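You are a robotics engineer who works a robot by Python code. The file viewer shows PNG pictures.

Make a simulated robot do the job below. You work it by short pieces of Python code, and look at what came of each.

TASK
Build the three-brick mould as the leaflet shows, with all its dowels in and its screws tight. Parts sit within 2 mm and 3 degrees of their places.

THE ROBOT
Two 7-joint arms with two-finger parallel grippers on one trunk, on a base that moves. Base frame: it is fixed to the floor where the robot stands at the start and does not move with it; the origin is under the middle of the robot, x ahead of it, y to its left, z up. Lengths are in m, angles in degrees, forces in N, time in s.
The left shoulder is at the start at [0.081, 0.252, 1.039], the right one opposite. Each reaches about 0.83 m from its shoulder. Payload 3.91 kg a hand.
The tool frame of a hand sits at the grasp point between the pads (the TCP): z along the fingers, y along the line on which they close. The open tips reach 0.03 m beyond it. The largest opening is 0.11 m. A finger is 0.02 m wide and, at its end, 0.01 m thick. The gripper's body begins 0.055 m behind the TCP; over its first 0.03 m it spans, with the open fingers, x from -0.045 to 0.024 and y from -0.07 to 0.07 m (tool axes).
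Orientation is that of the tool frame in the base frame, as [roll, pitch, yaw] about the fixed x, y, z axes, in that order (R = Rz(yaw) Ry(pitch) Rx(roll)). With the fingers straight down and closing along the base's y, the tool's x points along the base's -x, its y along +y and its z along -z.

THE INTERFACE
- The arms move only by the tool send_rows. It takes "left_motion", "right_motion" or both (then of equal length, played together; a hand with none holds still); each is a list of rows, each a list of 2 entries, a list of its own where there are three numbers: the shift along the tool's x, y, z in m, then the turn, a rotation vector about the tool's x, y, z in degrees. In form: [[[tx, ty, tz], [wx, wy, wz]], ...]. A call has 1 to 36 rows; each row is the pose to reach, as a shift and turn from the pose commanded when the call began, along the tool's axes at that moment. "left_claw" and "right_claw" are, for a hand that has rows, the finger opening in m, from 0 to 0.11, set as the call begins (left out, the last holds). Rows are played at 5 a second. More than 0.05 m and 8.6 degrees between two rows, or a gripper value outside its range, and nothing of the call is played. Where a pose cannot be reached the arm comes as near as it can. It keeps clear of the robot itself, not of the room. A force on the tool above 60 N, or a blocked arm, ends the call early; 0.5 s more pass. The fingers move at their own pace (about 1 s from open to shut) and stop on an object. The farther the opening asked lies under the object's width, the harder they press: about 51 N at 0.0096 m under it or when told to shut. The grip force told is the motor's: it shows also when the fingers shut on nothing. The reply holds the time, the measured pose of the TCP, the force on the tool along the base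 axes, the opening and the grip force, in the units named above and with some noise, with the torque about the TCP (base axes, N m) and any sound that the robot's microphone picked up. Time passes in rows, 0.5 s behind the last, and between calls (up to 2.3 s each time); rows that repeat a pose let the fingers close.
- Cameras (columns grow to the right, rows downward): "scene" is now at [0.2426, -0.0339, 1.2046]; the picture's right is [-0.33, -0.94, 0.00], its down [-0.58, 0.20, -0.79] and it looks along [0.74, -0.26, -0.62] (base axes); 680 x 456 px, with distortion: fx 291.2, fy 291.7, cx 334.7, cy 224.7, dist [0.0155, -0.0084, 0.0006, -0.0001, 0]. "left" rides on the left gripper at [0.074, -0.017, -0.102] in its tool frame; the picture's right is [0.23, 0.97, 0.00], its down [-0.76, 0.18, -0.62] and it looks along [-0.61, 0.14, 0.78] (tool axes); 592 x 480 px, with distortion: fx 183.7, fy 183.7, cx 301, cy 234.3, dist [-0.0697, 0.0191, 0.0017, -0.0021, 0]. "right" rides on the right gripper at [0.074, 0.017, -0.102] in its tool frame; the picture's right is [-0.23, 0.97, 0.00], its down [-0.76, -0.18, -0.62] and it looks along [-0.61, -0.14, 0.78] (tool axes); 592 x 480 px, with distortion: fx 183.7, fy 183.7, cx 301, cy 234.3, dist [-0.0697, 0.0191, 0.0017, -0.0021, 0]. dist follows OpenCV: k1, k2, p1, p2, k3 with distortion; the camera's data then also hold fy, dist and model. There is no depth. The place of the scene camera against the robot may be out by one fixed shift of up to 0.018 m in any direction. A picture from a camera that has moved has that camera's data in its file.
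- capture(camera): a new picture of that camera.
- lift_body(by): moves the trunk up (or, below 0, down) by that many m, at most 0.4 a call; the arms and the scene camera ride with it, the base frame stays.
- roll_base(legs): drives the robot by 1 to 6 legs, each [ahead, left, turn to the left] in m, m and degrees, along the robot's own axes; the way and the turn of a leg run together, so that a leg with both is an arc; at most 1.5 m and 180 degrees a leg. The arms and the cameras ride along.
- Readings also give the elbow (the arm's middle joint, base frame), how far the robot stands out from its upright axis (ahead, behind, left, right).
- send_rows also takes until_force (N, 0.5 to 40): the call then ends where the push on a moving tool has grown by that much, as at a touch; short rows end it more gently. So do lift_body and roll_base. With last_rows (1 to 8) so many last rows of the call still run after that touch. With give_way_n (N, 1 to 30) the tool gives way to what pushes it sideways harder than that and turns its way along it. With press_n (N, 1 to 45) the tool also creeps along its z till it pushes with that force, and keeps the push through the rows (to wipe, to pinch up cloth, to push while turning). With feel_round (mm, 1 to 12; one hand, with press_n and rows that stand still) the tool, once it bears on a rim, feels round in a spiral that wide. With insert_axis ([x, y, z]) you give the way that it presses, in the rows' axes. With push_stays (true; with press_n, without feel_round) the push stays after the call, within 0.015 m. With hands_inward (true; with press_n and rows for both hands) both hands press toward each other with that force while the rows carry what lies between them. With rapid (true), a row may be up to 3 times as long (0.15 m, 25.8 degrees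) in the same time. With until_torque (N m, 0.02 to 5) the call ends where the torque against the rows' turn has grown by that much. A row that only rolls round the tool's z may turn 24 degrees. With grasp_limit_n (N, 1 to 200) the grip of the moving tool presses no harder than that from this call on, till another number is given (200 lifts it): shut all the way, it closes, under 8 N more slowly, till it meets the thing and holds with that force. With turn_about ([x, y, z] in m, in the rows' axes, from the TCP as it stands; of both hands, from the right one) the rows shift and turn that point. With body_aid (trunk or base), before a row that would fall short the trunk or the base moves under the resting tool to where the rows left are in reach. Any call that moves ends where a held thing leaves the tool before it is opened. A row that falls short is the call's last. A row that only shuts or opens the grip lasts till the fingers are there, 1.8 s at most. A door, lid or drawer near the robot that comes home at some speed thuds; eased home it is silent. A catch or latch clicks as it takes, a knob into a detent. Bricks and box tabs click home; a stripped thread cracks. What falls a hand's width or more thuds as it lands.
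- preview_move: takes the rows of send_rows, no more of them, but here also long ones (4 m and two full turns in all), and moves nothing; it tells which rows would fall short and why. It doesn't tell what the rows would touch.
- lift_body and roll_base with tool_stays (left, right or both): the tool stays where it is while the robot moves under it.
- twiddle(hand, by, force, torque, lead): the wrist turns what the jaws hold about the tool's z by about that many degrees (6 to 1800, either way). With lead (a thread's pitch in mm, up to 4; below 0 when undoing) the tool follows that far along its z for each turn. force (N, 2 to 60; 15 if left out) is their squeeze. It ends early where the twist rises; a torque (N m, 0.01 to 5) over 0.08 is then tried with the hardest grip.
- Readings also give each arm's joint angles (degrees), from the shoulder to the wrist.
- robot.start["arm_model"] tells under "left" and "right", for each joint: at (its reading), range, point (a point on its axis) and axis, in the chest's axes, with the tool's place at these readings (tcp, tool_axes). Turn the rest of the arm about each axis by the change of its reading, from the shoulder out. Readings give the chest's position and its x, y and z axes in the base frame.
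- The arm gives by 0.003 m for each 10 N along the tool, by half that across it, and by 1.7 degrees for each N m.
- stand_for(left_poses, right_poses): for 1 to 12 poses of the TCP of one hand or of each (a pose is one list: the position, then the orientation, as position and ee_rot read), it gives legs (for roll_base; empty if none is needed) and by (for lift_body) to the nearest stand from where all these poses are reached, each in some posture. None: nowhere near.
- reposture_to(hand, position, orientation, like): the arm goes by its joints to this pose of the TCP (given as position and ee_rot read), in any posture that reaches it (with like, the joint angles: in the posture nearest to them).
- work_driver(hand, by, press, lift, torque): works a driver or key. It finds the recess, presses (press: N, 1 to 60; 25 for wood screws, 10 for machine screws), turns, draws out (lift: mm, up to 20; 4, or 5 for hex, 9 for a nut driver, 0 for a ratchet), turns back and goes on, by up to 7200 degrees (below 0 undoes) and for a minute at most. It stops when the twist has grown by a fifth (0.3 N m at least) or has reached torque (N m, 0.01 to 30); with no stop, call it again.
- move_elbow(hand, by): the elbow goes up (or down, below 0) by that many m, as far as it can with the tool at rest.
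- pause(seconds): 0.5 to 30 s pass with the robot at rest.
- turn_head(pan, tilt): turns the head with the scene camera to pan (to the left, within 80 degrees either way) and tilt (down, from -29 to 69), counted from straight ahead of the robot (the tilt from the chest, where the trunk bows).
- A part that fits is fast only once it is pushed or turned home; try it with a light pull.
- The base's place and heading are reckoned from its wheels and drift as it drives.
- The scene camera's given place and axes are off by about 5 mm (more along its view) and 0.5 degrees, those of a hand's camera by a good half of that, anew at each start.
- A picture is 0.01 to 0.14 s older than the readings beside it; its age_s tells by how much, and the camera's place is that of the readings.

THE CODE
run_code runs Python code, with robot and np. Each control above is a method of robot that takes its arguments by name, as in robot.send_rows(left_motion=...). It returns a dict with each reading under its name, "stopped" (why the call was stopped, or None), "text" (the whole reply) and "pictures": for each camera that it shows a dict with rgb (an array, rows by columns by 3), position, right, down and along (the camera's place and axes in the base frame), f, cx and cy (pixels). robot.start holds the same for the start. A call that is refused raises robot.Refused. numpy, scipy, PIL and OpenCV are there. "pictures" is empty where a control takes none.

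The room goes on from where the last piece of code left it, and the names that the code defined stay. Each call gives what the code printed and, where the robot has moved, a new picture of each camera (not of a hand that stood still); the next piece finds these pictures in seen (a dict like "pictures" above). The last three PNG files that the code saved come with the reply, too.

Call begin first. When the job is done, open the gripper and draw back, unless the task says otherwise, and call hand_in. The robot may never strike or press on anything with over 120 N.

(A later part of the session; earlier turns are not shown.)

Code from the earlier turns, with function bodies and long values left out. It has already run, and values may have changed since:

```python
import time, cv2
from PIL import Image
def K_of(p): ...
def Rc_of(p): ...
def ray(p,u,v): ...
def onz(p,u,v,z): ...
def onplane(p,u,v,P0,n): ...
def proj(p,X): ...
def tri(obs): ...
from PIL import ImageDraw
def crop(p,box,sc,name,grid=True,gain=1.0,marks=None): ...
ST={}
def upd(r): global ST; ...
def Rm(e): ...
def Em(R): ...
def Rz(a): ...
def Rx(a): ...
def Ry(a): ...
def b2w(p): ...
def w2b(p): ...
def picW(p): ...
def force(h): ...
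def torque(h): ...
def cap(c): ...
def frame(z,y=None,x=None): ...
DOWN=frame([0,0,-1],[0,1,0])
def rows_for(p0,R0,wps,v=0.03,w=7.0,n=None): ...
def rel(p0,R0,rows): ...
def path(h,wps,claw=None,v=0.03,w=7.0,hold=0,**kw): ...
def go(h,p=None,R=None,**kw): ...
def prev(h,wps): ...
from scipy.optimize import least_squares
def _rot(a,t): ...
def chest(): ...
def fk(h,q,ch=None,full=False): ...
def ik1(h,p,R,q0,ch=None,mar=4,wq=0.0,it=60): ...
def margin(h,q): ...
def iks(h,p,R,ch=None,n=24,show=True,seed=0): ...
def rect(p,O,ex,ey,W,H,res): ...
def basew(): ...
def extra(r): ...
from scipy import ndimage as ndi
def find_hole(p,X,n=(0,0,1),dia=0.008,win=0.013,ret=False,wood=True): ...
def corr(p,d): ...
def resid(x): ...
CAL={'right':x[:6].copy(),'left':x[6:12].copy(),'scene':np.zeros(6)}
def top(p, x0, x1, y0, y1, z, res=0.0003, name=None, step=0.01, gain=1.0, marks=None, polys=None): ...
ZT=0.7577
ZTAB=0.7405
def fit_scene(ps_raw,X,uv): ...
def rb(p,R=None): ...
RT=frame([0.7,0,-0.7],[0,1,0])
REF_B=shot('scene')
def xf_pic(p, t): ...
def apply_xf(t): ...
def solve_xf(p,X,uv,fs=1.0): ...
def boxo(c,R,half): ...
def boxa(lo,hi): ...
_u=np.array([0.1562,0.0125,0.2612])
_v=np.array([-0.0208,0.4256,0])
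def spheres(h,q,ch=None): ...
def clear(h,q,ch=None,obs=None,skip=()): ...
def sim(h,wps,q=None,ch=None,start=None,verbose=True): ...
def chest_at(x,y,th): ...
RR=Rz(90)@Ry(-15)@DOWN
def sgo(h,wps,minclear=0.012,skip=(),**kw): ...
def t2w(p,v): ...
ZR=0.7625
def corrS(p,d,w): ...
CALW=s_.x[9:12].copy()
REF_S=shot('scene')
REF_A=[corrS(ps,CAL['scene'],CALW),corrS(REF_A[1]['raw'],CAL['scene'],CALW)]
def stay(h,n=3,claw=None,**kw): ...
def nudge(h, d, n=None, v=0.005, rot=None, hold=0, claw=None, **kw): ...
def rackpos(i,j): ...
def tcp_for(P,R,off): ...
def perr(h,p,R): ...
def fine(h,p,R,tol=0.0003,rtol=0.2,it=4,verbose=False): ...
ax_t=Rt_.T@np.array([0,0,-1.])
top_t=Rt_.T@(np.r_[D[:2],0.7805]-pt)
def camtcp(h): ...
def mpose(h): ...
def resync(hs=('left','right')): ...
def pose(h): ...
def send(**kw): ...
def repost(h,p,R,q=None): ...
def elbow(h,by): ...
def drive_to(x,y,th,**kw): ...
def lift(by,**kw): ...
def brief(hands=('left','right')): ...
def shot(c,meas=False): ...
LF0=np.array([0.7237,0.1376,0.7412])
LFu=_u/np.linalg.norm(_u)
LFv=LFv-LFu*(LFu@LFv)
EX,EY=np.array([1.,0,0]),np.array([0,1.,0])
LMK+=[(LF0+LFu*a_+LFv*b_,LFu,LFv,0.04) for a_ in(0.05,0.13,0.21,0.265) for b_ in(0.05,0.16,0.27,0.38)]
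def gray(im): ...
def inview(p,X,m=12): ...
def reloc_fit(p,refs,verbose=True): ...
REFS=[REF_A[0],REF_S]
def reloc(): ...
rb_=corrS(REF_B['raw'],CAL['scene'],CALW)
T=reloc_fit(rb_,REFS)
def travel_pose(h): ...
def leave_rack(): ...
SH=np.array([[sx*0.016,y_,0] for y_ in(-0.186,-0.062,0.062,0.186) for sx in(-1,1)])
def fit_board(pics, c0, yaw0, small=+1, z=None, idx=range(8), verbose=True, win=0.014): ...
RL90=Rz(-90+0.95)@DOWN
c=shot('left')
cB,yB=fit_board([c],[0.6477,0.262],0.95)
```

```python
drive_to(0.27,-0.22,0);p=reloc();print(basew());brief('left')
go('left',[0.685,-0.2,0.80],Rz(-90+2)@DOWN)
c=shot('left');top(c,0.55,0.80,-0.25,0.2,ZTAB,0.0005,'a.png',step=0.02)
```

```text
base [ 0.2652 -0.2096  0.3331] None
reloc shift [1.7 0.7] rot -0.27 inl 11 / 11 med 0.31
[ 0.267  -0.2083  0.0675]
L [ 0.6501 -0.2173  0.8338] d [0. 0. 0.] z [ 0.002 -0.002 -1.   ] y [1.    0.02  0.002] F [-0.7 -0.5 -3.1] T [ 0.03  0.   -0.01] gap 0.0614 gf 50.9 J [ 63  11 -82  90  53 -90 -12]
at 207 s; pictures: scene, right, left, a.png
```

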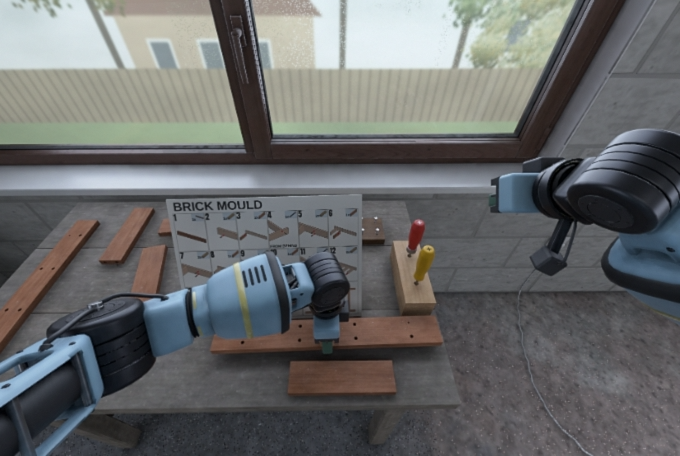

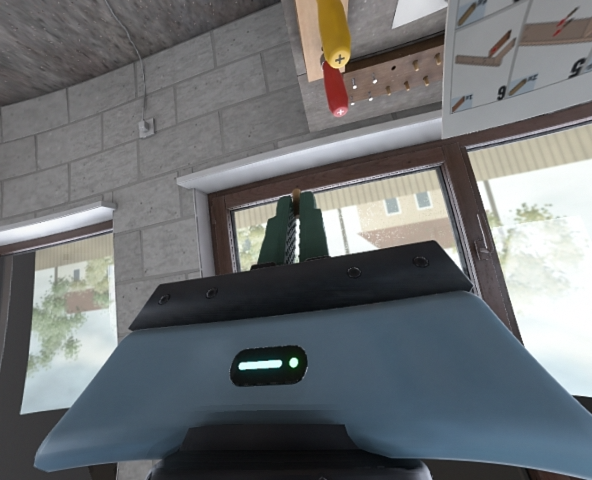

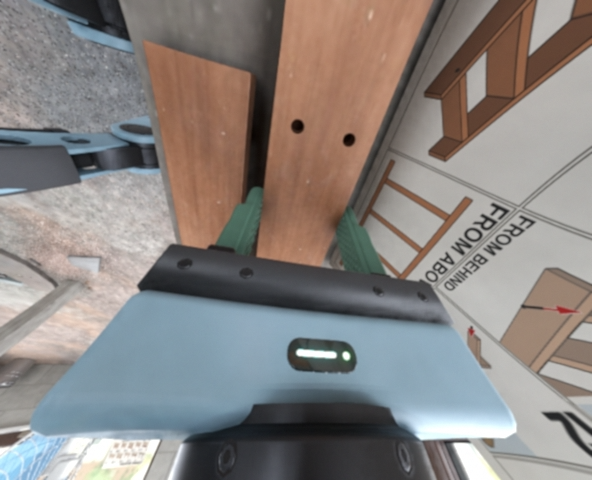

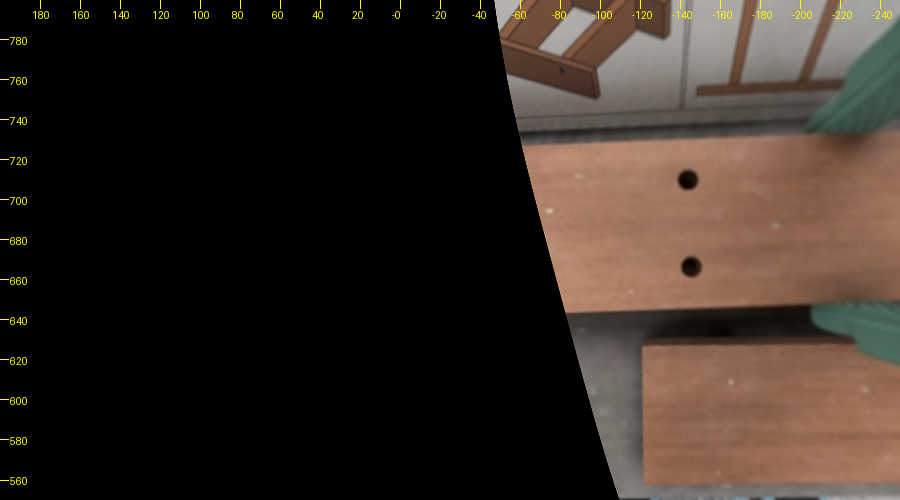

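```python
go('left',[0.685,-0.2,0.770],Rz(-90+2)@DOWN,v=0.006,until_force=5);brief('left')
stay('left',4,claw=0.072)
nudge('left',[0,0,0.09],v=0.015);c=shot('left');cB,yB=fit_board([c],[0.685,-0.2],2)
sgo('left',[([0.62,-0.1,0.98],Rz(-60)@Ry(-10)@DOWN),([0.66,0.05,1.02],Rz(-10)@Ry(-15)@DOWN)])
drive_to(0.30,0.27,0);p=reloc();print(basew())
sim('left',[([0.81,0.571,0.85],Rz(1.2)@Ry(-10)@DOWN),([0.81,0.571,0.773],Rz(1.2)@Ry(-10)@DOWN),([0.81,0.571,0.85],Rz(1.2)@Ry(-10)@DOWN),([0.62,0.42,0.85],Rz(60)@Ry(-10)@DOWN),([0.62,0.33,0.8],Rz(91)@Ry(-10)@DOWN)])
sim('left',[([0.81,0.571,0.85],Rz(1.2)@DOWN),([0.81,0.571,0.773],Rz(1.2)@DOWN),([0.81,0.571,0.85],Rz(1.2)@DOWN),([0.62,0.42,0.85],Rz(60)@DOWN),([0.62,0.33,0.8],Rz(91)@DOWN)])
```

```text
>> stopped in row 5 (left hand): the force on the tool changed by as much as was asked; the commanded pose now lies on the row's line, as far along as the tool got
L [ 0.6838 -0.2007  0.7729] d [0. 0. 0.] z [-0.004  0.002 -1.   ] y [ 0.999  0.036 -0.003] F [ 1.7 -0.1 -1.8] T [ 0.01 -0.04  0.03] gap 0.0614 gf 51.1 J [ 61  10 -82  76  51 -81 -21]
board [ 0.6847 -0.2016  0.7577] yaw 2.26 n 4 rms 0.16
base [0.3046 0.2647 0.0675] None
reloc shift [-3.   4.4] rot 0.23 inl 17 / 18 med 0.12
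[0.3016 0.2686 0.2987]
sim left err 0.0000 margin 1 clear (0.078, 'table', 'body') q [  31.    9.  -54.  101.   16. -113.  147.]
sim left err 0.0000 margin 9 clear (0.078, 'table', 'body') q [  30.   14.  -53.  105.   24. -105.  148.]
at 220 s; pictures: scene, right, left
```

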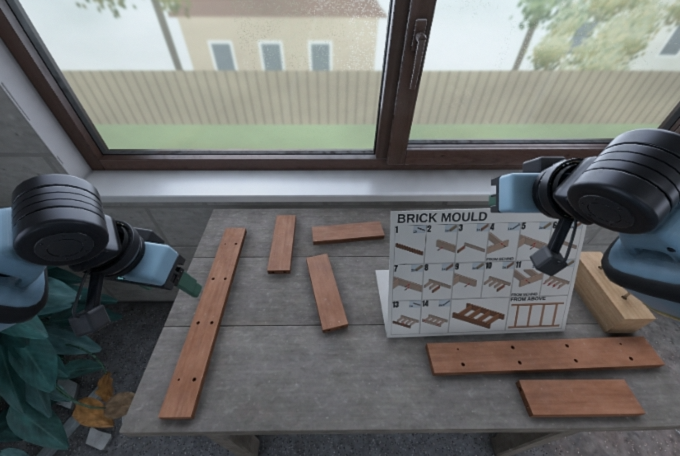

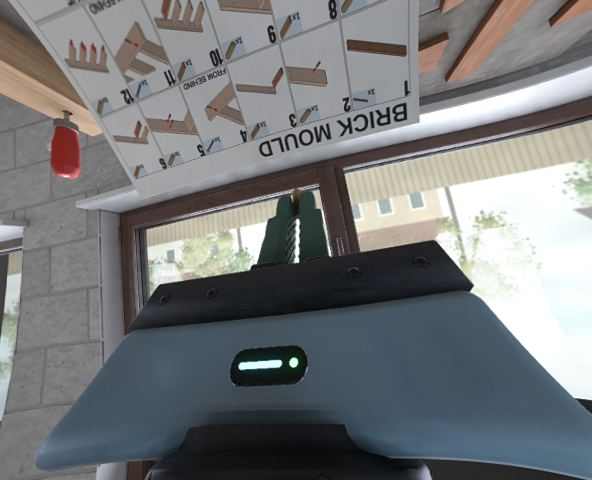

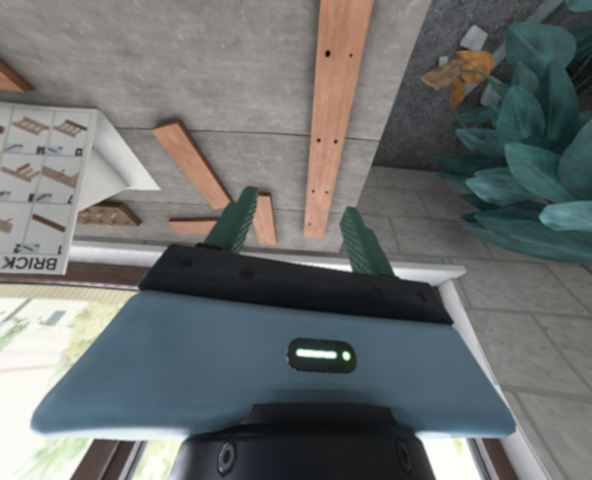

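```python
sgo('left',[([0.81,0.571,0.86],Rz(1.2)@DOWN)],claw=0.085,hold=1)
c=shot('left');cA,yA=fit_board([c],[0.81,0.571],91.2)
Rg=Rz(yA-90)@DOWN
go('left',[cA[0],cA[1],0.80],Rg);go('left',[cA[0],cA[1],0.7735],Rg,v=0.008,until_force=6)
stay('left',5,claw=0.04);brief('left')
nudge('left',[0,0,0.07],v=0.012)
sgo('left',[([0.66,0.44,0.85],Rz(55)@DOWN),([0.62,0.335,0.82],Rz(91)@DOWN)],v=0.02,w=5)
go('left',[0.62,0.335,0.770],Rz(91)@DOWN,v=0.006,until_force=5);brief('left')
stay('left',4,claw=0.08)
nudge('left',[0,0,0.09],v=0.015);c=shot('left');cA,yA=fit_board([c],[0.62,0.335],181)
sgo('left',[([0.64,0.5,0.93],Rz(0)@Ry(-10)@DOWN)])
```

```text
board [0.812  0.5703 0.7577] yaw 90.70 n 4 rms 0.10
L [0.813  0.5706 0.7729] d [ 1.   0.3 -0.6] z [-0.004  0.002 -1.   ] y [-0.014  1.     0.002] F [ 2.2  1.1 -0.3] T [ 0.13 -0.01 -0.02] gap 0.0615 gf 50.1 J [ 54  32 -55  66  52 -79  26]
  >> stopped in row 9 (left hand): the force on the tool changed by as much as was asked; the commanded pose now lies on the row's line, as far along as the tool got
L [0.6201 0.3351 0.773 ] d [0. 0. 0.] z [-0.003 -0.002 -1.   ] y [-1.    -0.016  0.003] F [ 0.9 -0.4 -2.4] T [0.01 0.04 0.02] gap 0.0615 gf 51.3 J [  28   14  -53  102   23 -100  146]
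board [0.6206 0.3339 0.7577] yaw 180.89 n 4 rms 0.13
at 242 s; pictures: scene, left
```

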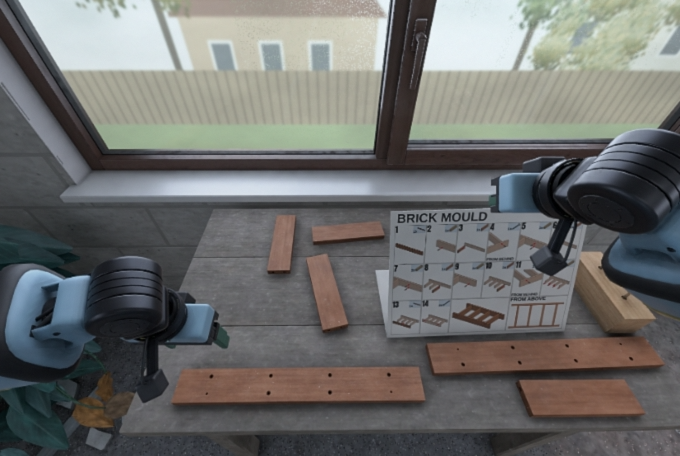

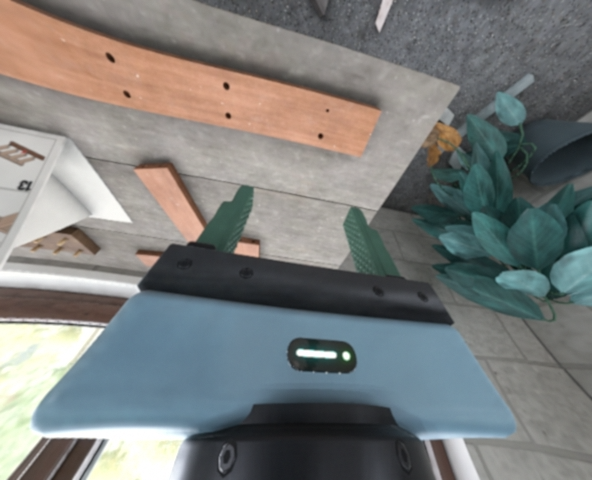

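```python
def holeA(j): return cA+Rz(yA)@SH[j]
H=holeA(6);print(H)
DW=dict(top=top_t.copy(),ax=ax_t.copy(),L=0.03);DW['top'][1]=0;DW['ax'][1]=0
RI=Rz(0)@Ry(-15.4)@DOWN
tip=DW['top']+DW['ax']*DW['L']
sgo('right',[([0.66,0.06,1.0],Ry(-25)@DOWN),(tcp_for(H+[0,0,0.025],RI,tip),RI)],hold=1)
RV=Rz(-90)@Ry(-40)@DOWN
sgo('left',[([0.64,0.36,0.86],Rz(-70)@Ry(-25)@DOWN),([0.64,0.275,0.80],RV)],claw=0.11,hold=2)
brief()
cl=shot('left');cr=shot('right')
cA,yA=fit_board([cr],cA,yA);H=holeA(6)
pr_,Rr_=pose('right');m=[pr_+Rr_@(DW['top']+DW['ax']*l) for l in(0.01,0.02,0.03)]+[H]
u,v=proj(cl,m[1])[0].astype(int)
crop(cl,(u-40,v-45,u+40,v+35),10,'a.png',marks=proj(cl,m));crop(cr,(255,150,335,230),10,'b.png',marks=proj(cr,m))
```

```text
[0.6395 0.1482 0.7577]
L [0.6402 0.2766 0.8021] d [0.2 1.1 1.5] z [-0.001 -0.647 -0.763] y [ 1.     0.001 -0.001] F [0.4 0.1 0.2] T [-0.04 -0.01  0.01] gap 0.1095 gf 0.1 J [ 58  32 -90 100  66 -38 -26]
R [0.6334 0.1494 0.8292] d [-0.1  1.  -0.9] z [ 0.266 -0.    -0.964] y [ 0.  1. -0.] F [ 0.   0.5 -0.6] T [-0.03 -0.    0.03] gap 0.0064 gf 46.8 J [ 37  31 -64 119  23 -94  68]
board [0.6184 0.3336 0.7577] yaw 180.93 n 4 rms 0.10
at 248 s; pictures: scene, right, left, a.png, b.png
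```

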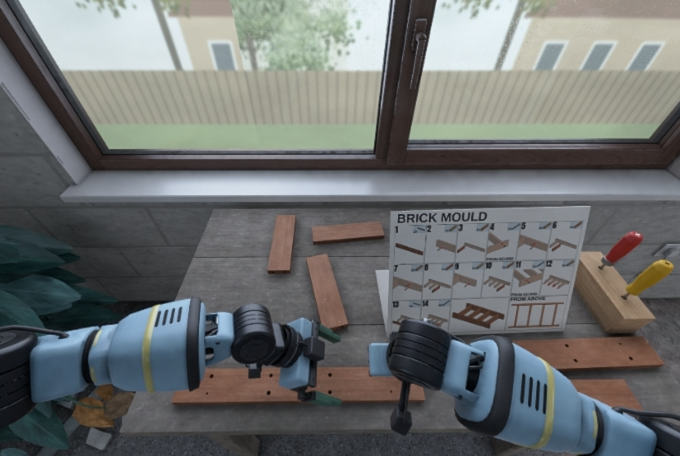

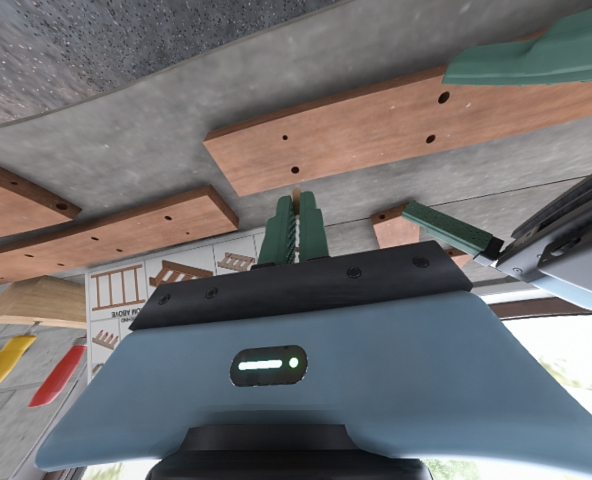

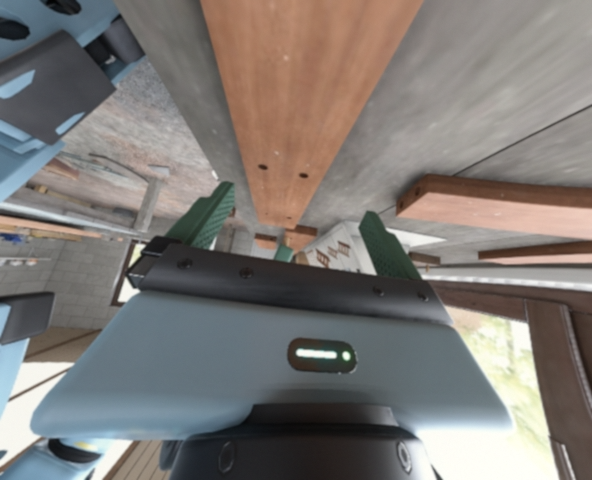

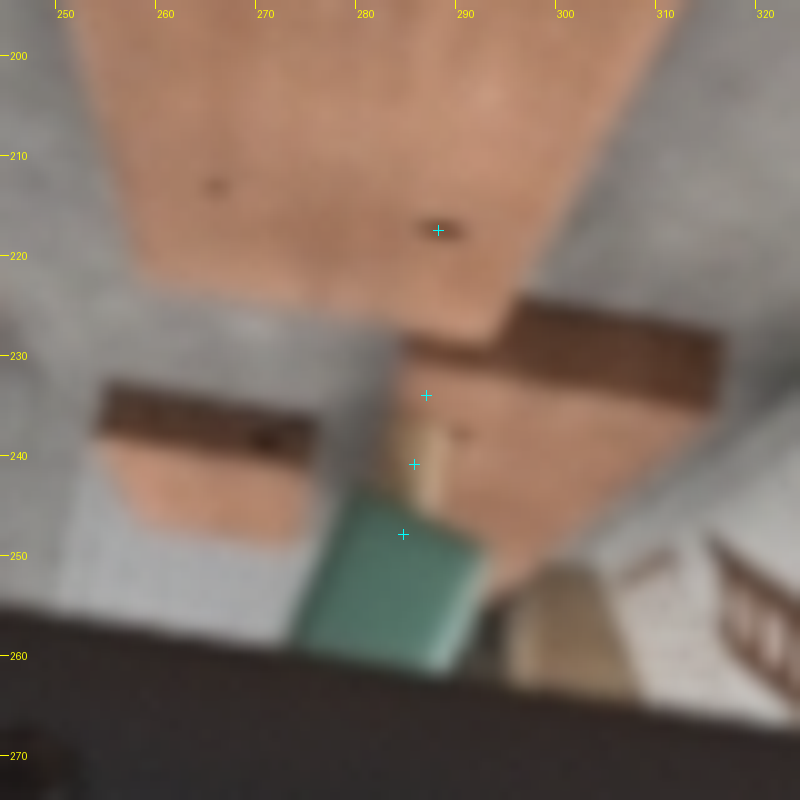

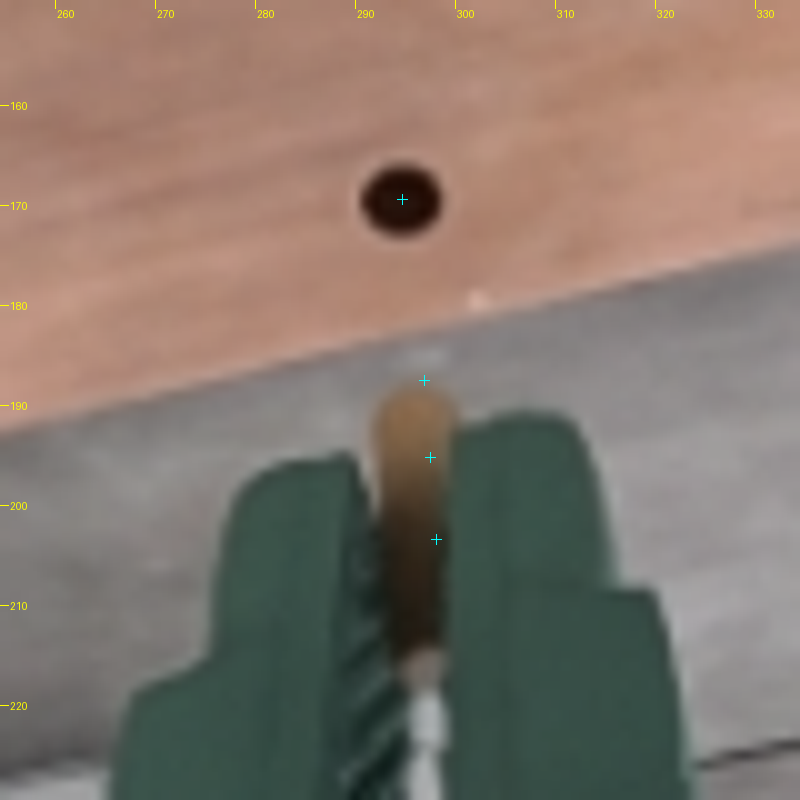

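```python
tip=DW['top']+DW['ax']*0.0266+[0,-0.001,0]
def tipw(h='right'): p,R=mpose(h);return p+R@tip
go('right',tcp_for(H+[0,0,0.008],RI,tip),RI,v=0.01,hold=1)
cr=shot('right');f_=find_hole(cr,H,wood=False);print(None if f_ is None else (f_['P']-H)*1000)
a=crop(cr,(265,160,325,220),8,'a.png',marks=proj(cr,[H]))
nudge('right',[0,0,-0.016],n=16,until_force=5);brief('right');print('tip',(tipw()-H)*1000)
cr=shot('right');cl=shot('left')
b=crop(cr,(265,160,325,220),8,'a.png');c_=crop(cl,(258,190,318,250),8,'a.png')
Image.fromarray(np.hstack([np.array(i) for i in(a,b,c_)])).save('a.png')
```

```text
[-0.6787  0.2201  0.    ]
  >> stopped in row 16 (right hand): the force on the tool changed by as much as was asked; the commanded pose now lies on the row's line, as far along as the tool got
R [0.6314 0.149  0.7986] d [0. 0. 0.] z [ 0.266 -0.    -0.964] y [ 0.  1. -0.] F [-0.7  0.7 -0.4] T [ 0.01  0.02 -0.01] gap 0.0064 gf 46.8 J [ 35  31 -65 115  20 -90  67]
tip [ 0.0545  0.0445 -3.7112]
at 253 s; pictures: scene, right, a.png
```

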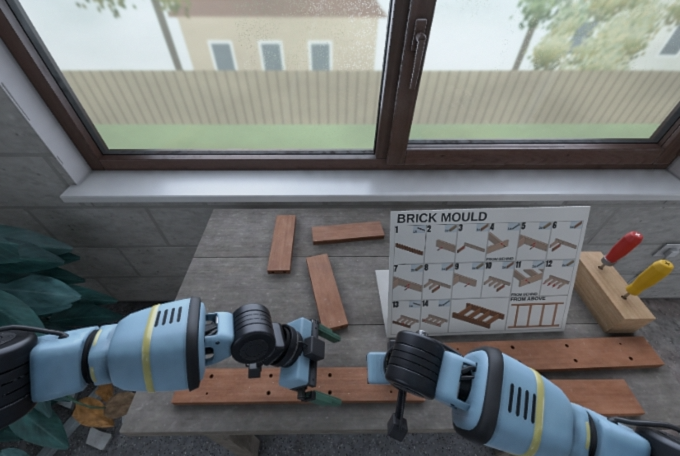

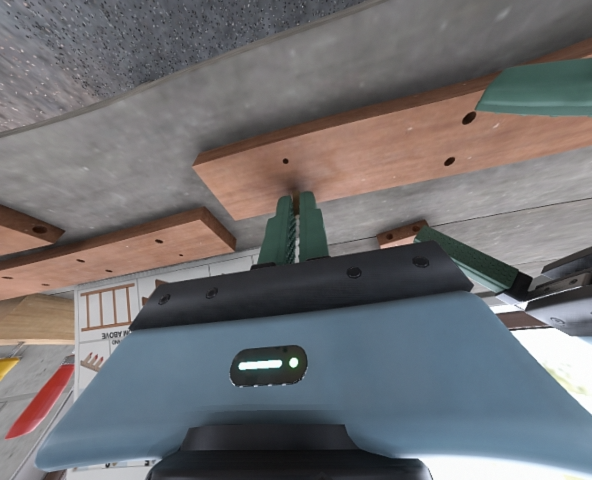

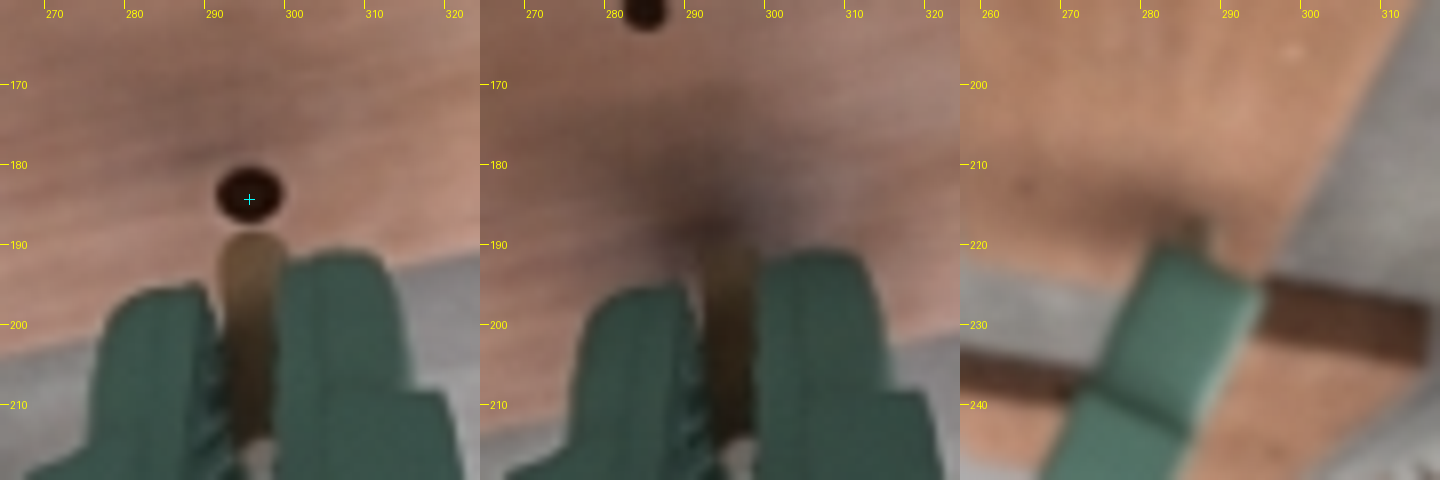

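```python
def press(h,F,n=6,axis=(0,0,-1),**kw):
    R=pose(h)[1];ax=(R.T@np.array(axis,float)).tolist()
    return send(**{h+'_motion':[[[0,0,0],[0,0,0]]]*n},press_n=F,insert_axis=ax,**kw)
for i in range(6):
    nudge('right',[0,0,-0.002],n=2,hold=2);print('tip',np.round((tipw()-H)*1000,1),'cmd',np.round((pose('right')[0]+pose('right')[1]@tip-H)*1000,1),np.round(force('right'),1),np.round(torque('right'),2))
    if force('right')[2]>25:break
```

```text
tip [-0.   0.  -3.7] cmd [ 0.1  0.  -5.7] [-0.4 -0.3  5.5] [-0.03 -0.02 -0.01]
tip [ 0.2  0.8 -5.2] cmd [ 0.1  0.  -7.7] [-1.1 -0.9  7.8] [-0.02  0.05  0.01]
tip [ 1.   0.6 -7.1] cmd [ 0.1  0.  -9.7] [-0.8 -1.9 10.6] [-0.05  0.09  0.  ]
tip [ 0.7  1.5 -8.7] cmd [  0.1   0.  -11.7] [-1.2 -1.  12.7] [-0.06  0.06 -0.01]
tip [ 0.7 -1.2 -7.9] cmd [  0.1   0.  -13.7] [-2.7 -2.6 14.3] [-0.09  0.04 -0.01]
tip [ 1.7 -0.4 -9.9] cmd [  0.1   0.  -15.7] [-3.2 -3.4 17.4] [-0.05  0.01 -0.02]
at 259 s; pictures: scene, right
```

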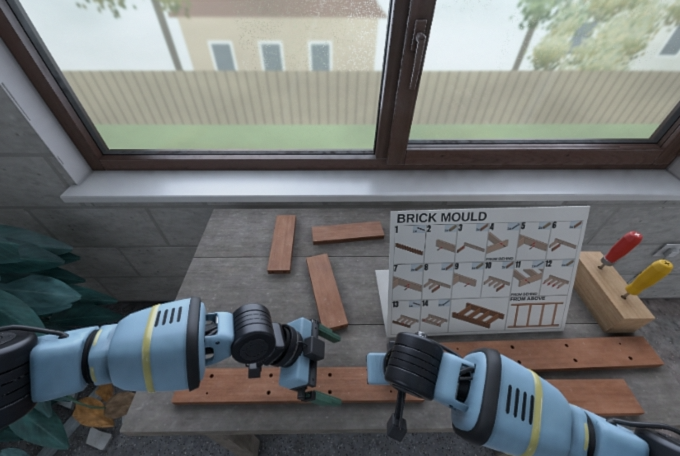

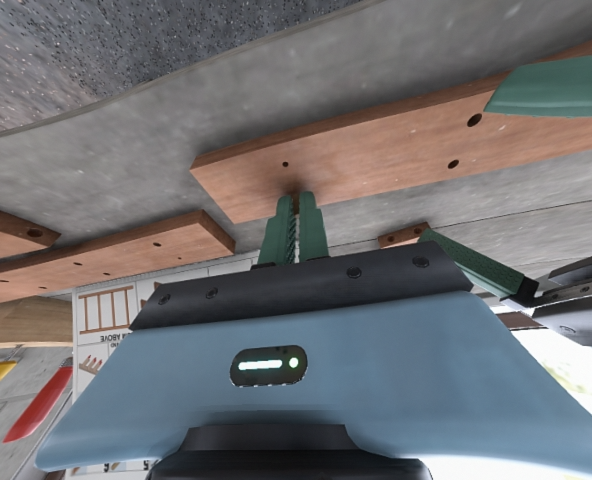

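```python
nudge('right',[0,0,0.005],n=3);stay('right',4,claw=0.02)
nudge('right',[0,0,0.025],v=0.008)
cl=shot('left');cr=shot('right')
a=crop(cl,(258,190,318,250),8,'a.png',marks=proj(cl,[H,H+[0,0,0.01],H+[0,0,0.02]]));b=crop(cr,(265,150,325,210),8,'a.png',marks=proj(cr,[H,H+[0,0,0.01],H+[0,0,0.02]]))
def tipz(h): p,R=mpose(h);return (p+R@[0,0,0.03])[2]
go('right',[H[0],H[1],ZT+0.03+0.026],DOWN,claw=0.0,hold=3)
nudge('right',[0,0,-0.016],n=12,until_force=4);print('touch',(tipz('right')-ZT)*1000)
for F in(15,25,35,44):
    press('right',F,n=10);print(F,round((tipz('right')-ZT)*1000,1),np.round(force('right'),1))
nudge('right',[0,0,0.04],v=0.008)
cl=shot('left');c_=crop(cl,(258,190,318,250),8,'a.png',marks=proj(cl,[H,H+[0,0,0.01],H+[0,0,0.02]]))
Image.fromarray(np.hstack([np.array(i) for i in(a,b,c_)])).save('a.png');brief('right')
```

```text
>> stopped in row 5 (right hand): the force on the tool changed by as much as was asked; the commanded pose now lies on the row's line, as far along as the tool got
touch 21.20041123257699
15 20.9 [-1.1 -1.2 13.4]
25 19.1 [-2.5 -3.4 25.4]
35 19.0 [-4.5 -4.4 33.7]
44 19.0 [-6.9 -4.5 43.8]
  (resync right 18.6 mm)
R [0.6394 0.148  0.8281] d [0. 0. 0.] z [ 0.     0.002 -1.   ] y [0.002 1.    0.002] F [ 0.7 -0.4 -0.9] T [ 0.04 -0.03  0.03] gap 0.0 gf 39.3 J [  39   28  -58  111   39 -101   62]
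at 275 s; pictures: scene, right, a.png
```

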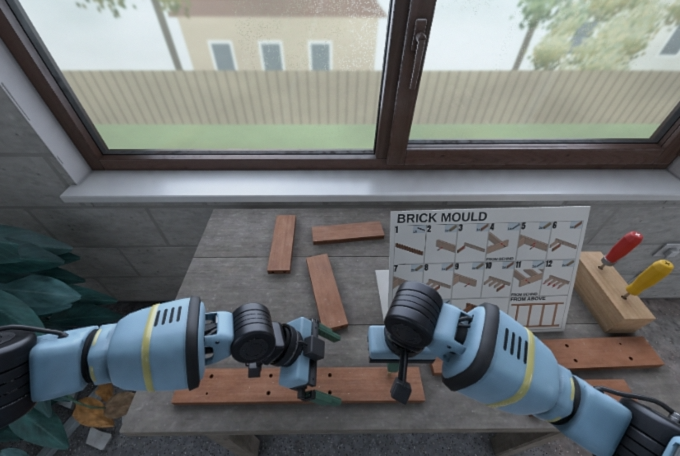

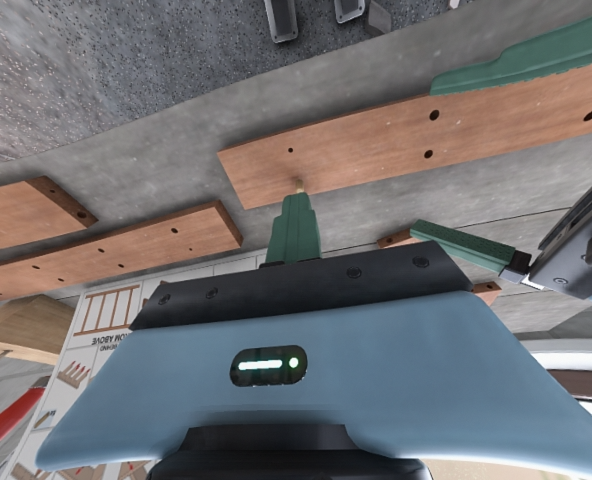

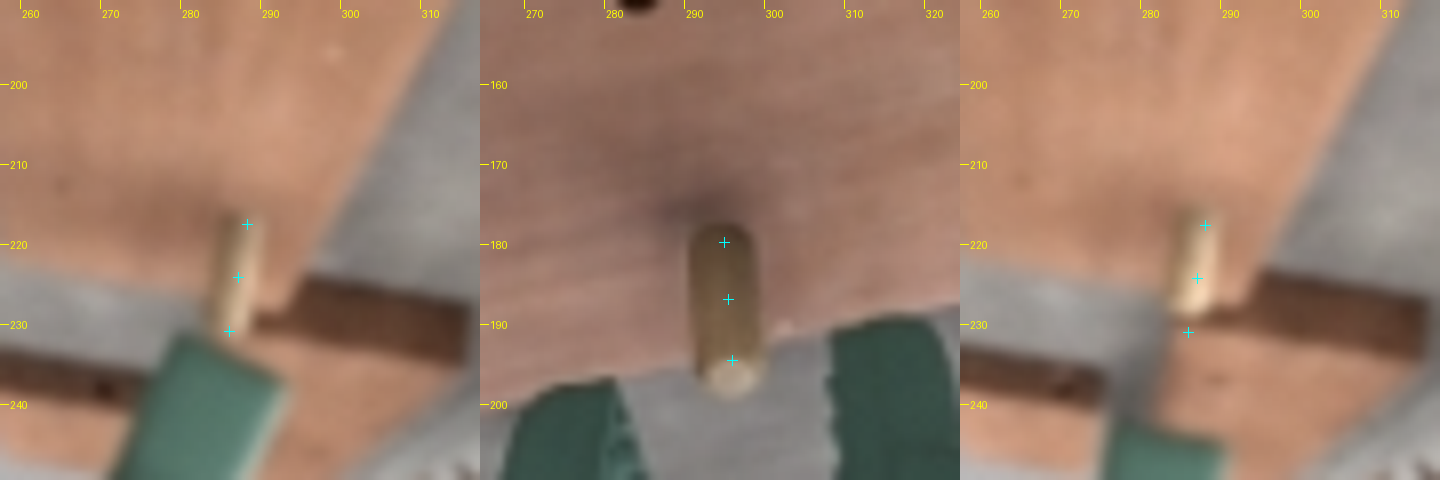

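```python
PW,PL,PT=0.062,0.222,0.017
def box_edges(c,R,dims,campos):
    h=np.array(dims)/2;E=[];v=R.T@(campos-c)
    for a in range(3):
        b,d=(a+1)%3,(a+2)%3
        for sb in(-1,1):
            for sd in(-1,1):
                if sb*v[b]>h[b] or sd*v[d]>h[d]:
                    A=np.zeros(3);A[b]=sb*h[b];A[d]=sd*h[d];B=A.copy();A[a]=-h[a];B[a]=h[a];E.append((A,B))
    return E
def gmask(p):
    im=p['rgb'].astype(int);m=(im[...,1]>im[...,0]+6)&(im[...,1]>im[...,2]+2)
    m=ndi.binary_dilation(ndi.binary_opening(m,iterations=1),iterations=4);H_,W_=m.shape;yy,xx=np.mgrid[:H_,:W_]
    if p['cam']=='right':m|=(yy>284-(xx-160)*0.158-7)&(xx>120)&(xx<480)|(yy>290)
    if p['cam']=='left':m|=(yy>243+(xx-170)*0.148-7)&(xx>115)&(xx<470)|(yy>290)
    return m
def edge_fit(pics,model,x0,sig,dims,srch=(7,4,2.5),sel=None,step=0.004,verbose=True,thr=4):
    x=np.array(x0,float);sig=np.array(sig,float)
    ims=[(cv2.GaussianBlur(p['rgb'].astype(np.float32),(0,0),0.6),gmask(p)) for p in pics]
    for sr in srch:
        c,R=model(x);ob=[]
        for k,p in enumerate(pics):
            im,mk=ims[k];Ps=[];Ts=[]
            for A,B in box_edges(c,R,dims,p['position']):
                L=np.linalg.norm(B-A);n=max(3,int(L/step))
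                for t in np.linspace(0.002/L,1-0.002/L,n):
                    P=A+(B-A)*t
                    if sel is None or sel(P):Ps.append(P);Ts.append((B-A)/L)
            Ps=np.array(Ps);Ts=np.array(Ts);Xw=c+Ps@R.T;Xc=(Xw-p['position'])@Rc_of(p);g=(Xc[:,2]>0.03)&(np.hypot(Xc[:,0],Xc[:,1])<2.0*Xc[:,2])
            if not g.any():continue
            Ps,Ts,Xw=Ps[g],Ts[g],Xw[g];uv=proj(p,Xw);tn=proj(p,Xw+0.001*Ts@R.T)-uv;tn/=np.linalg.norm(tn,axis=1)[:,None];nn=np.c_[-tn[:,1],tn[:,0]]
            ss=np.arange(-sr-0.75,sr+0.76,0.25);pr=0
            for o in(-1,0,1):
                G=uv[:,None]+nn[:,None]*ss[None,:,None]+o*tn[:,None];pr=pr+cv2.remap(im,G[...,0].astype(np.float32),G[...,1].astype(np.float32),cv2.INTER_CUBIC,borderMode=cv2.BORDER_REPLICATE)/3
            gr=np.linalg.norm(pr[:,4:]-pr[:,:-4],axis=2);s2=ss[2:-2];K=[]
            for i in range(len(uv)):
                u,v=uv[i]
                if not(4<u<mk.shape[1]-4 and 4<v<mk.shape[0]-4) or mk[int(v),int(u)]:continue
                gi=gr[i];pk=[j for j in range(1,len(gi)-1) if gi[j]>=gi[j-1] and gi[j]>gi[j+1] and gi[j]>thr]
                if not pk:continue
                j=max(pk,key=lambda j:np.sqrt(gi[j])*np.exp(-0.5*(s2[j]/sr)**2));den=gi[j-1]-2*gi[j]+gi[j+1];s0=s2[j]+0.25*0.5*(gi[j-1]-gi[j+1])/den
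                K.append((i,s0,min(1,gi[j]/20)))
            if K:
                i=np.array([a[0] for a in K]);ob.append((p,Ps[i],uv[i]+nn[i]*np.array([a[1] for a in K])[:,None],nn[i],np.array([a[2] for a in K])))
        def fn(x):
            c,R=model(x);return np.concatenate([((proj(p,c+P@R.T)-t)*n).sum(1)*w for p,P,t,n,w in ob]+[(x-x0)/sig*1.0])
        x=least_squares(fn,x,loss='soft_l1',f_scale=0.3,x_scale=sig).x
    r=fn(x)[:-len(x)]
    if verbose:print('edge fit',x,'n',len(r),'med %.2f'%np.median(np.abs(r)))
    return x
def overlay(p,boxes,box=None,sc=4,name='a.png',marks=None,gain=1.2,pad=12):
    segs=[]
    for c,R,dims in boxes:
        for A,B in box_edges(c,R,dims,p['position']):
            X=c+(A+(B-A)*np.linspace(0,1,max(6,int(np.linalg.norm(B-A)/0.005)))[:,None])@R.T;Xc=(X-p['position'])@Rc_of(p);g=(Xc[:,2]>0.02)&(np.hypot(Xc[:,0],Xc[:,1])<2.2*Xc[:,2])
            if g.any():segs.append(proj(p,X[g]))
    U=np.vstack(segs)
    if box is None:
        box=(int(max(0,U[:,0].min()-pad)),int(max(0,U[:,1].min()-pad)),int(min(p['rgb'].shape[1],U[:,0].max()+pad)),int(min(300 if p['cam']!='scene' else 456,U[:,1].max()+pad)));sc=min(sc,900/(box[2]-box[0]),700/(box[3]-box[1]))
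    im=crop(p,box,sc,name,gain=gain,marks=None if marks is None else proj(p,marks));d=ImageDraw.Draw(im)
    for u,v in U:
        X=(u-box[0]+.5)*sc;Y=(v-box[1]+.5)*sc;d.rectangle([X-1,Y-1,X,Y],fill=(0,255,0))
    im.save(name);return im
def fit_flat(pics,c0,yaw0,dims=(PW,PL,PT),**kw):
    md=lambda x:(np.array([x[0],x[1],ZT-PT/2]),Rz(x[2]))
    x=edge_fit(pics,md,[c0[0],c0[1],yaw0],[0.01,0.01,3],dims,**kw);return md(x)[0],x[2]
sgo('left',[([0.64,0.36,0.88],Rz(-70)@Ry(-25)@DOWN),([0.68,0.5,1.0],Rz(-20)@Ry(-25)@DOWN)])
sgo('right',[([0.64,0.02,0.92],Rz(45)@Ry(-10)@DOWN)],claw=0.08)
drive_to(0.25,0.1,0);p=reloc()
sgo('right',[([0.60,-0.17,0.88],Rz(90)@Ry(0)@DOWN)],hold=1);c1=shot('right')
cE,yE=fit_flat([c1],[0.6,-0.234],0.5);overlay(c1,[(cE,Rz(yE),(PW,PL,PT))])
```

```text
base [ 0.2501  0.1073 -0.4013] None
reloc shift [ 0.9 -3. ] rot 0.17 inl 18 / 18 med 0.12
edge fit [ 0.6026 -0.2318  0.9373] n 109 med 0.05
at 284 s; pictures: scene, right, left, a.png
```

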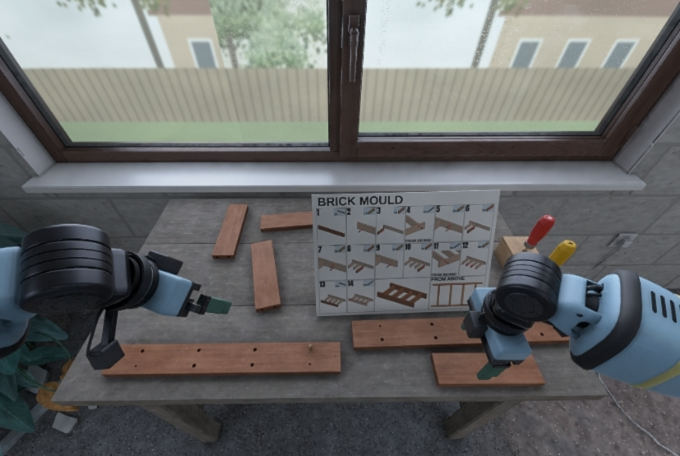

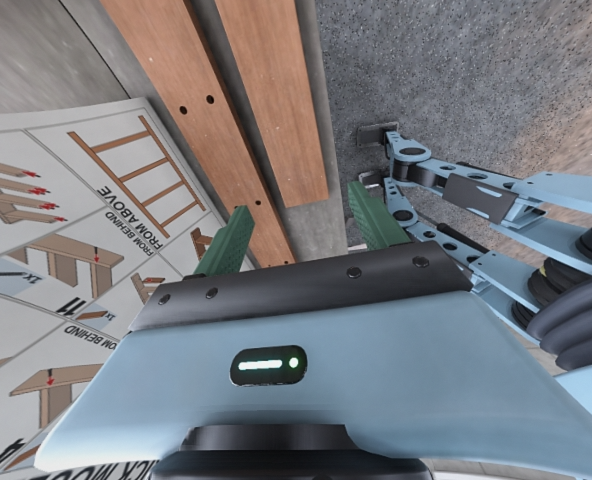

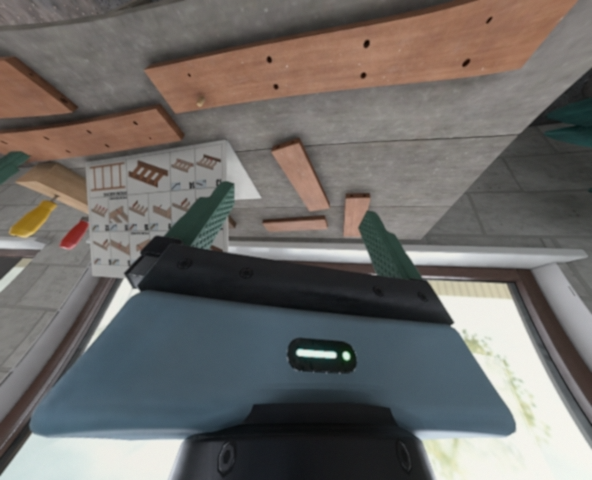

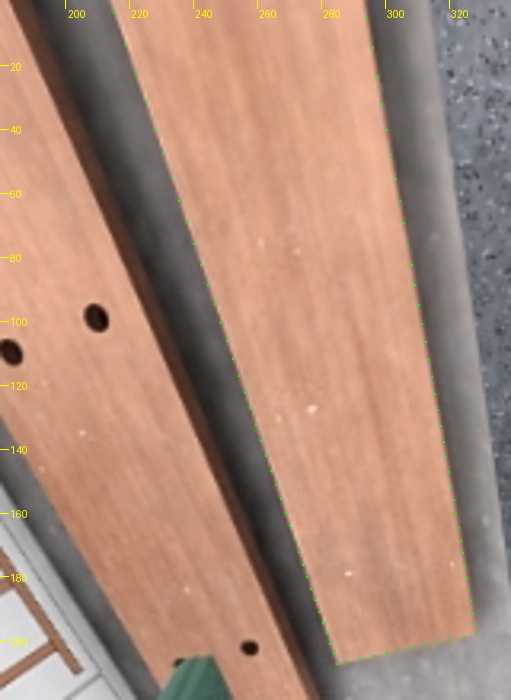

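```python
sgo('right',[([0.60,-0.33,0.85],Rz(90)@Ry(-20)@DOWN),([0.60,-0.35,0.80],Rz(90)@Ry(-35)@DOWN)],hold=1,claw=0.11);c2=shot('right')
cE,yE=fit_flat([c1,c2],cE,yE)
RE=Rz(yE);hs=[cE+RE@[sx*0.016,-PL/2,0] for sx in(-1,1)]
overlay(c2,[(cE,RE,(PW,PL,PT))],sc=8,marks=hs)
Rp=Rz(90+yE)@Ry(40)@DOWN;GP=np.array([0,0,0.021])
pg=tcp_for([cE[0],cE[1],ZTAB+0.0150],Rp,GP)
Rf=Rz(90+yA-180)@Ry(-50)@DOWN
sim('right',[([0.6,-0.25,0.88],Rz(90)@DOWN),(pg+[0,0,0.06],Rp),(pg,Rp),(pg+[0,0,0.2],Rp),([0.6,-0.05,0.98],Rz(90)@DOWN),([0.62,0.12,0.93],Rf),([0.62,0.12,0.88],Rf)])
```

```text
edge fit [ 0.6027 -0.2308  0.8451] n 272 med 0.23
sim right err 0.0001 margin 1 clear (0.053, 'table', 'body') q [ 61.  32. -82. 102.  80. -38. -35.]
at 286 s; pictures: scene, right, a.png
```

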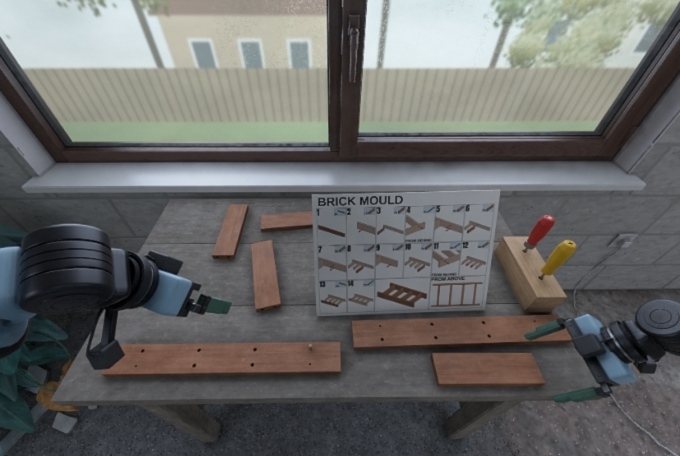

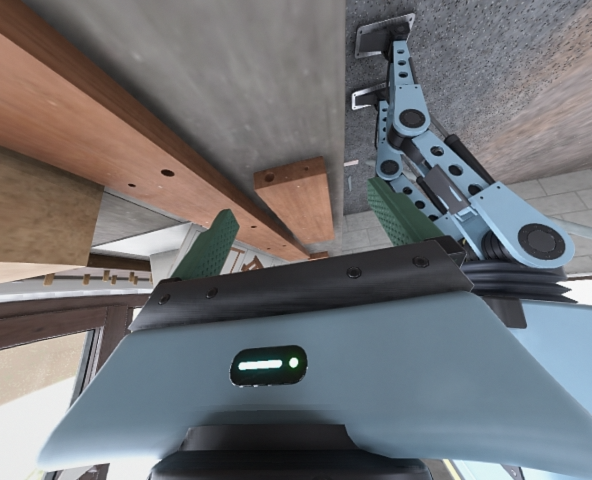

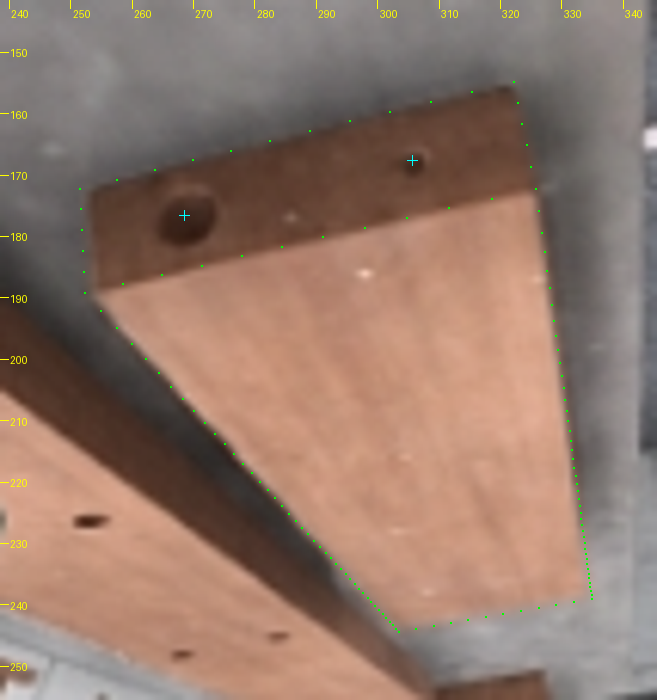

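```python
for by in(0.1,0.18,0.26):
    print(by);ch=chest_at(0.25,by,0)
    for q0 in([60,40,-70,100,80,-90,-10],[80,60,-90,100,100,-90,-10]):
        for P_,R_ in((pg,Rp),(pg+[0,0,0.1],Rp)):
            q,e=ik1('right',P_,R_,q0,ch,mar=1);print(np.round(q),round(e,4))
```

```text
0.1
[  62.   39.  -98.   96.   39. -102.  -20.] 0.0
[  70.   45.  -95.  112.   47. -113.  -19.] 0.0
[  74.   36. -114.   96.   48.  -95.  -12.] 0.0001
[  83.   43. -110.  112.   55. -105.  -13.] 0.0
0.18
[ 61.  49. -96.  97.  36. -95. -27.] 0.0
[  69.   57.  -92.  113.   42. -106.  -28.] 0.0
[  73.   47. -113.   97.   43.  -89.  -19.] 0.0
[  82.   55. -110.  113.   48. -100.  -22.] 0.0
0.26
[ 58.  57. -93.  95.  34. -87. -34.] 0.0
[ 66.  66. -90. 110.  39. -97. -38.] 0.0
[  72.   56. -112.   95.   40.  -82.  -27.] 0.0
[  82.   65. -108.  110.   44.  -93.  -32.] 0.0001
at 286 s; pictures: none, as the robot has not moved
```

```python
sgo('right',[([0.6,-0.3,0.87],Rz(90)@DOWN),(pg+[0,0,0.05],Rp)],claw=0.073,hold=1)
c3=shot('right');cE2,yE2=fit_flat([c3],cE,yE)
pg=tcp_for([cE2[0],cE[1],ZTAB+0.0155],Rp,GP)
go('right',pg+[0,0,0.025],Rp)
go('right',pg,Rp,v=0.005,until_force=5);brief('right')
stay('right',5,claw=0.04,grasp_limit_n=200);brief('right')
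c4=shot('right');cE3,yE3=fit_flat([c4],cE2,yE2)
def in_tool(p,c,R): return p['tR'].T@(c-p['tp']),p['tR'].T@R
HELD=in_tool(c4,cE3,Rz(yE3));print(HELD)
nudge('right',[0,0,0.05],v=0.01,hold=2);brief('right')
c5=shot('right')
def held_w(p,Hd=None): Hd=Hd or HELD;return p['tp']+p['tR']@Hd[0],p['tR']@Hd[1]
overlay(c5,[(*held_w(c5),(PW,PL,PT))],sc=5)
```

```text
edge fit [ 0.6018 -0.2282  0.947 ] n 88 med 0.06
R [ 0.6007 -0.2187  0.7714] d [-0.9 -1.4 -0.7] z [ 0.007 -0.643 -0.766] y [-1.    -0.015  0.004] F [0.1 0.3 0.6] T [-0.01 -0.   -0.03] gap 0.0736 gf 0.1 J [  48   39  -78   97   26 -108  -31]
R [ 0.6007 -0.2186  0.7714] d [-0.9 -1.3 -0.7] z [ 0.006 -0.643 -0.766] y [-1.    -0.016  0.005] F [0.9 0.2 0. ] T [-0.04  0.06 -0.01] gap 0.0614 gf 51.0 J [  48   39  -78   97   26 -108  -31]
edge fit [ 0.6027 -0.2296  1.0488] n 68 med 0.14
(array([-0.0053, -0.0011,  0.0254]), array([[ 0.0017, -0.766 ,  0.6428],
       [-1.    ,  0.0023,  0.0053],
       [-0.0056, -0.6428, -0.766 ]]))
R [ 0.6003 -0.2188  0.8229] d [-0.9 -1.   0.6] z [ 0.007 -0.641 -0.767] y [-1.    -0.015  0.004] F [ 0.1  0.1 -1.5] T [ 0.02 -0.01 -0.01] gap 0.0614 gf 50.7 J [  51   42  -76  105   30 -114  -30]
at 295 s; pictures: scene, right, a.png
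```

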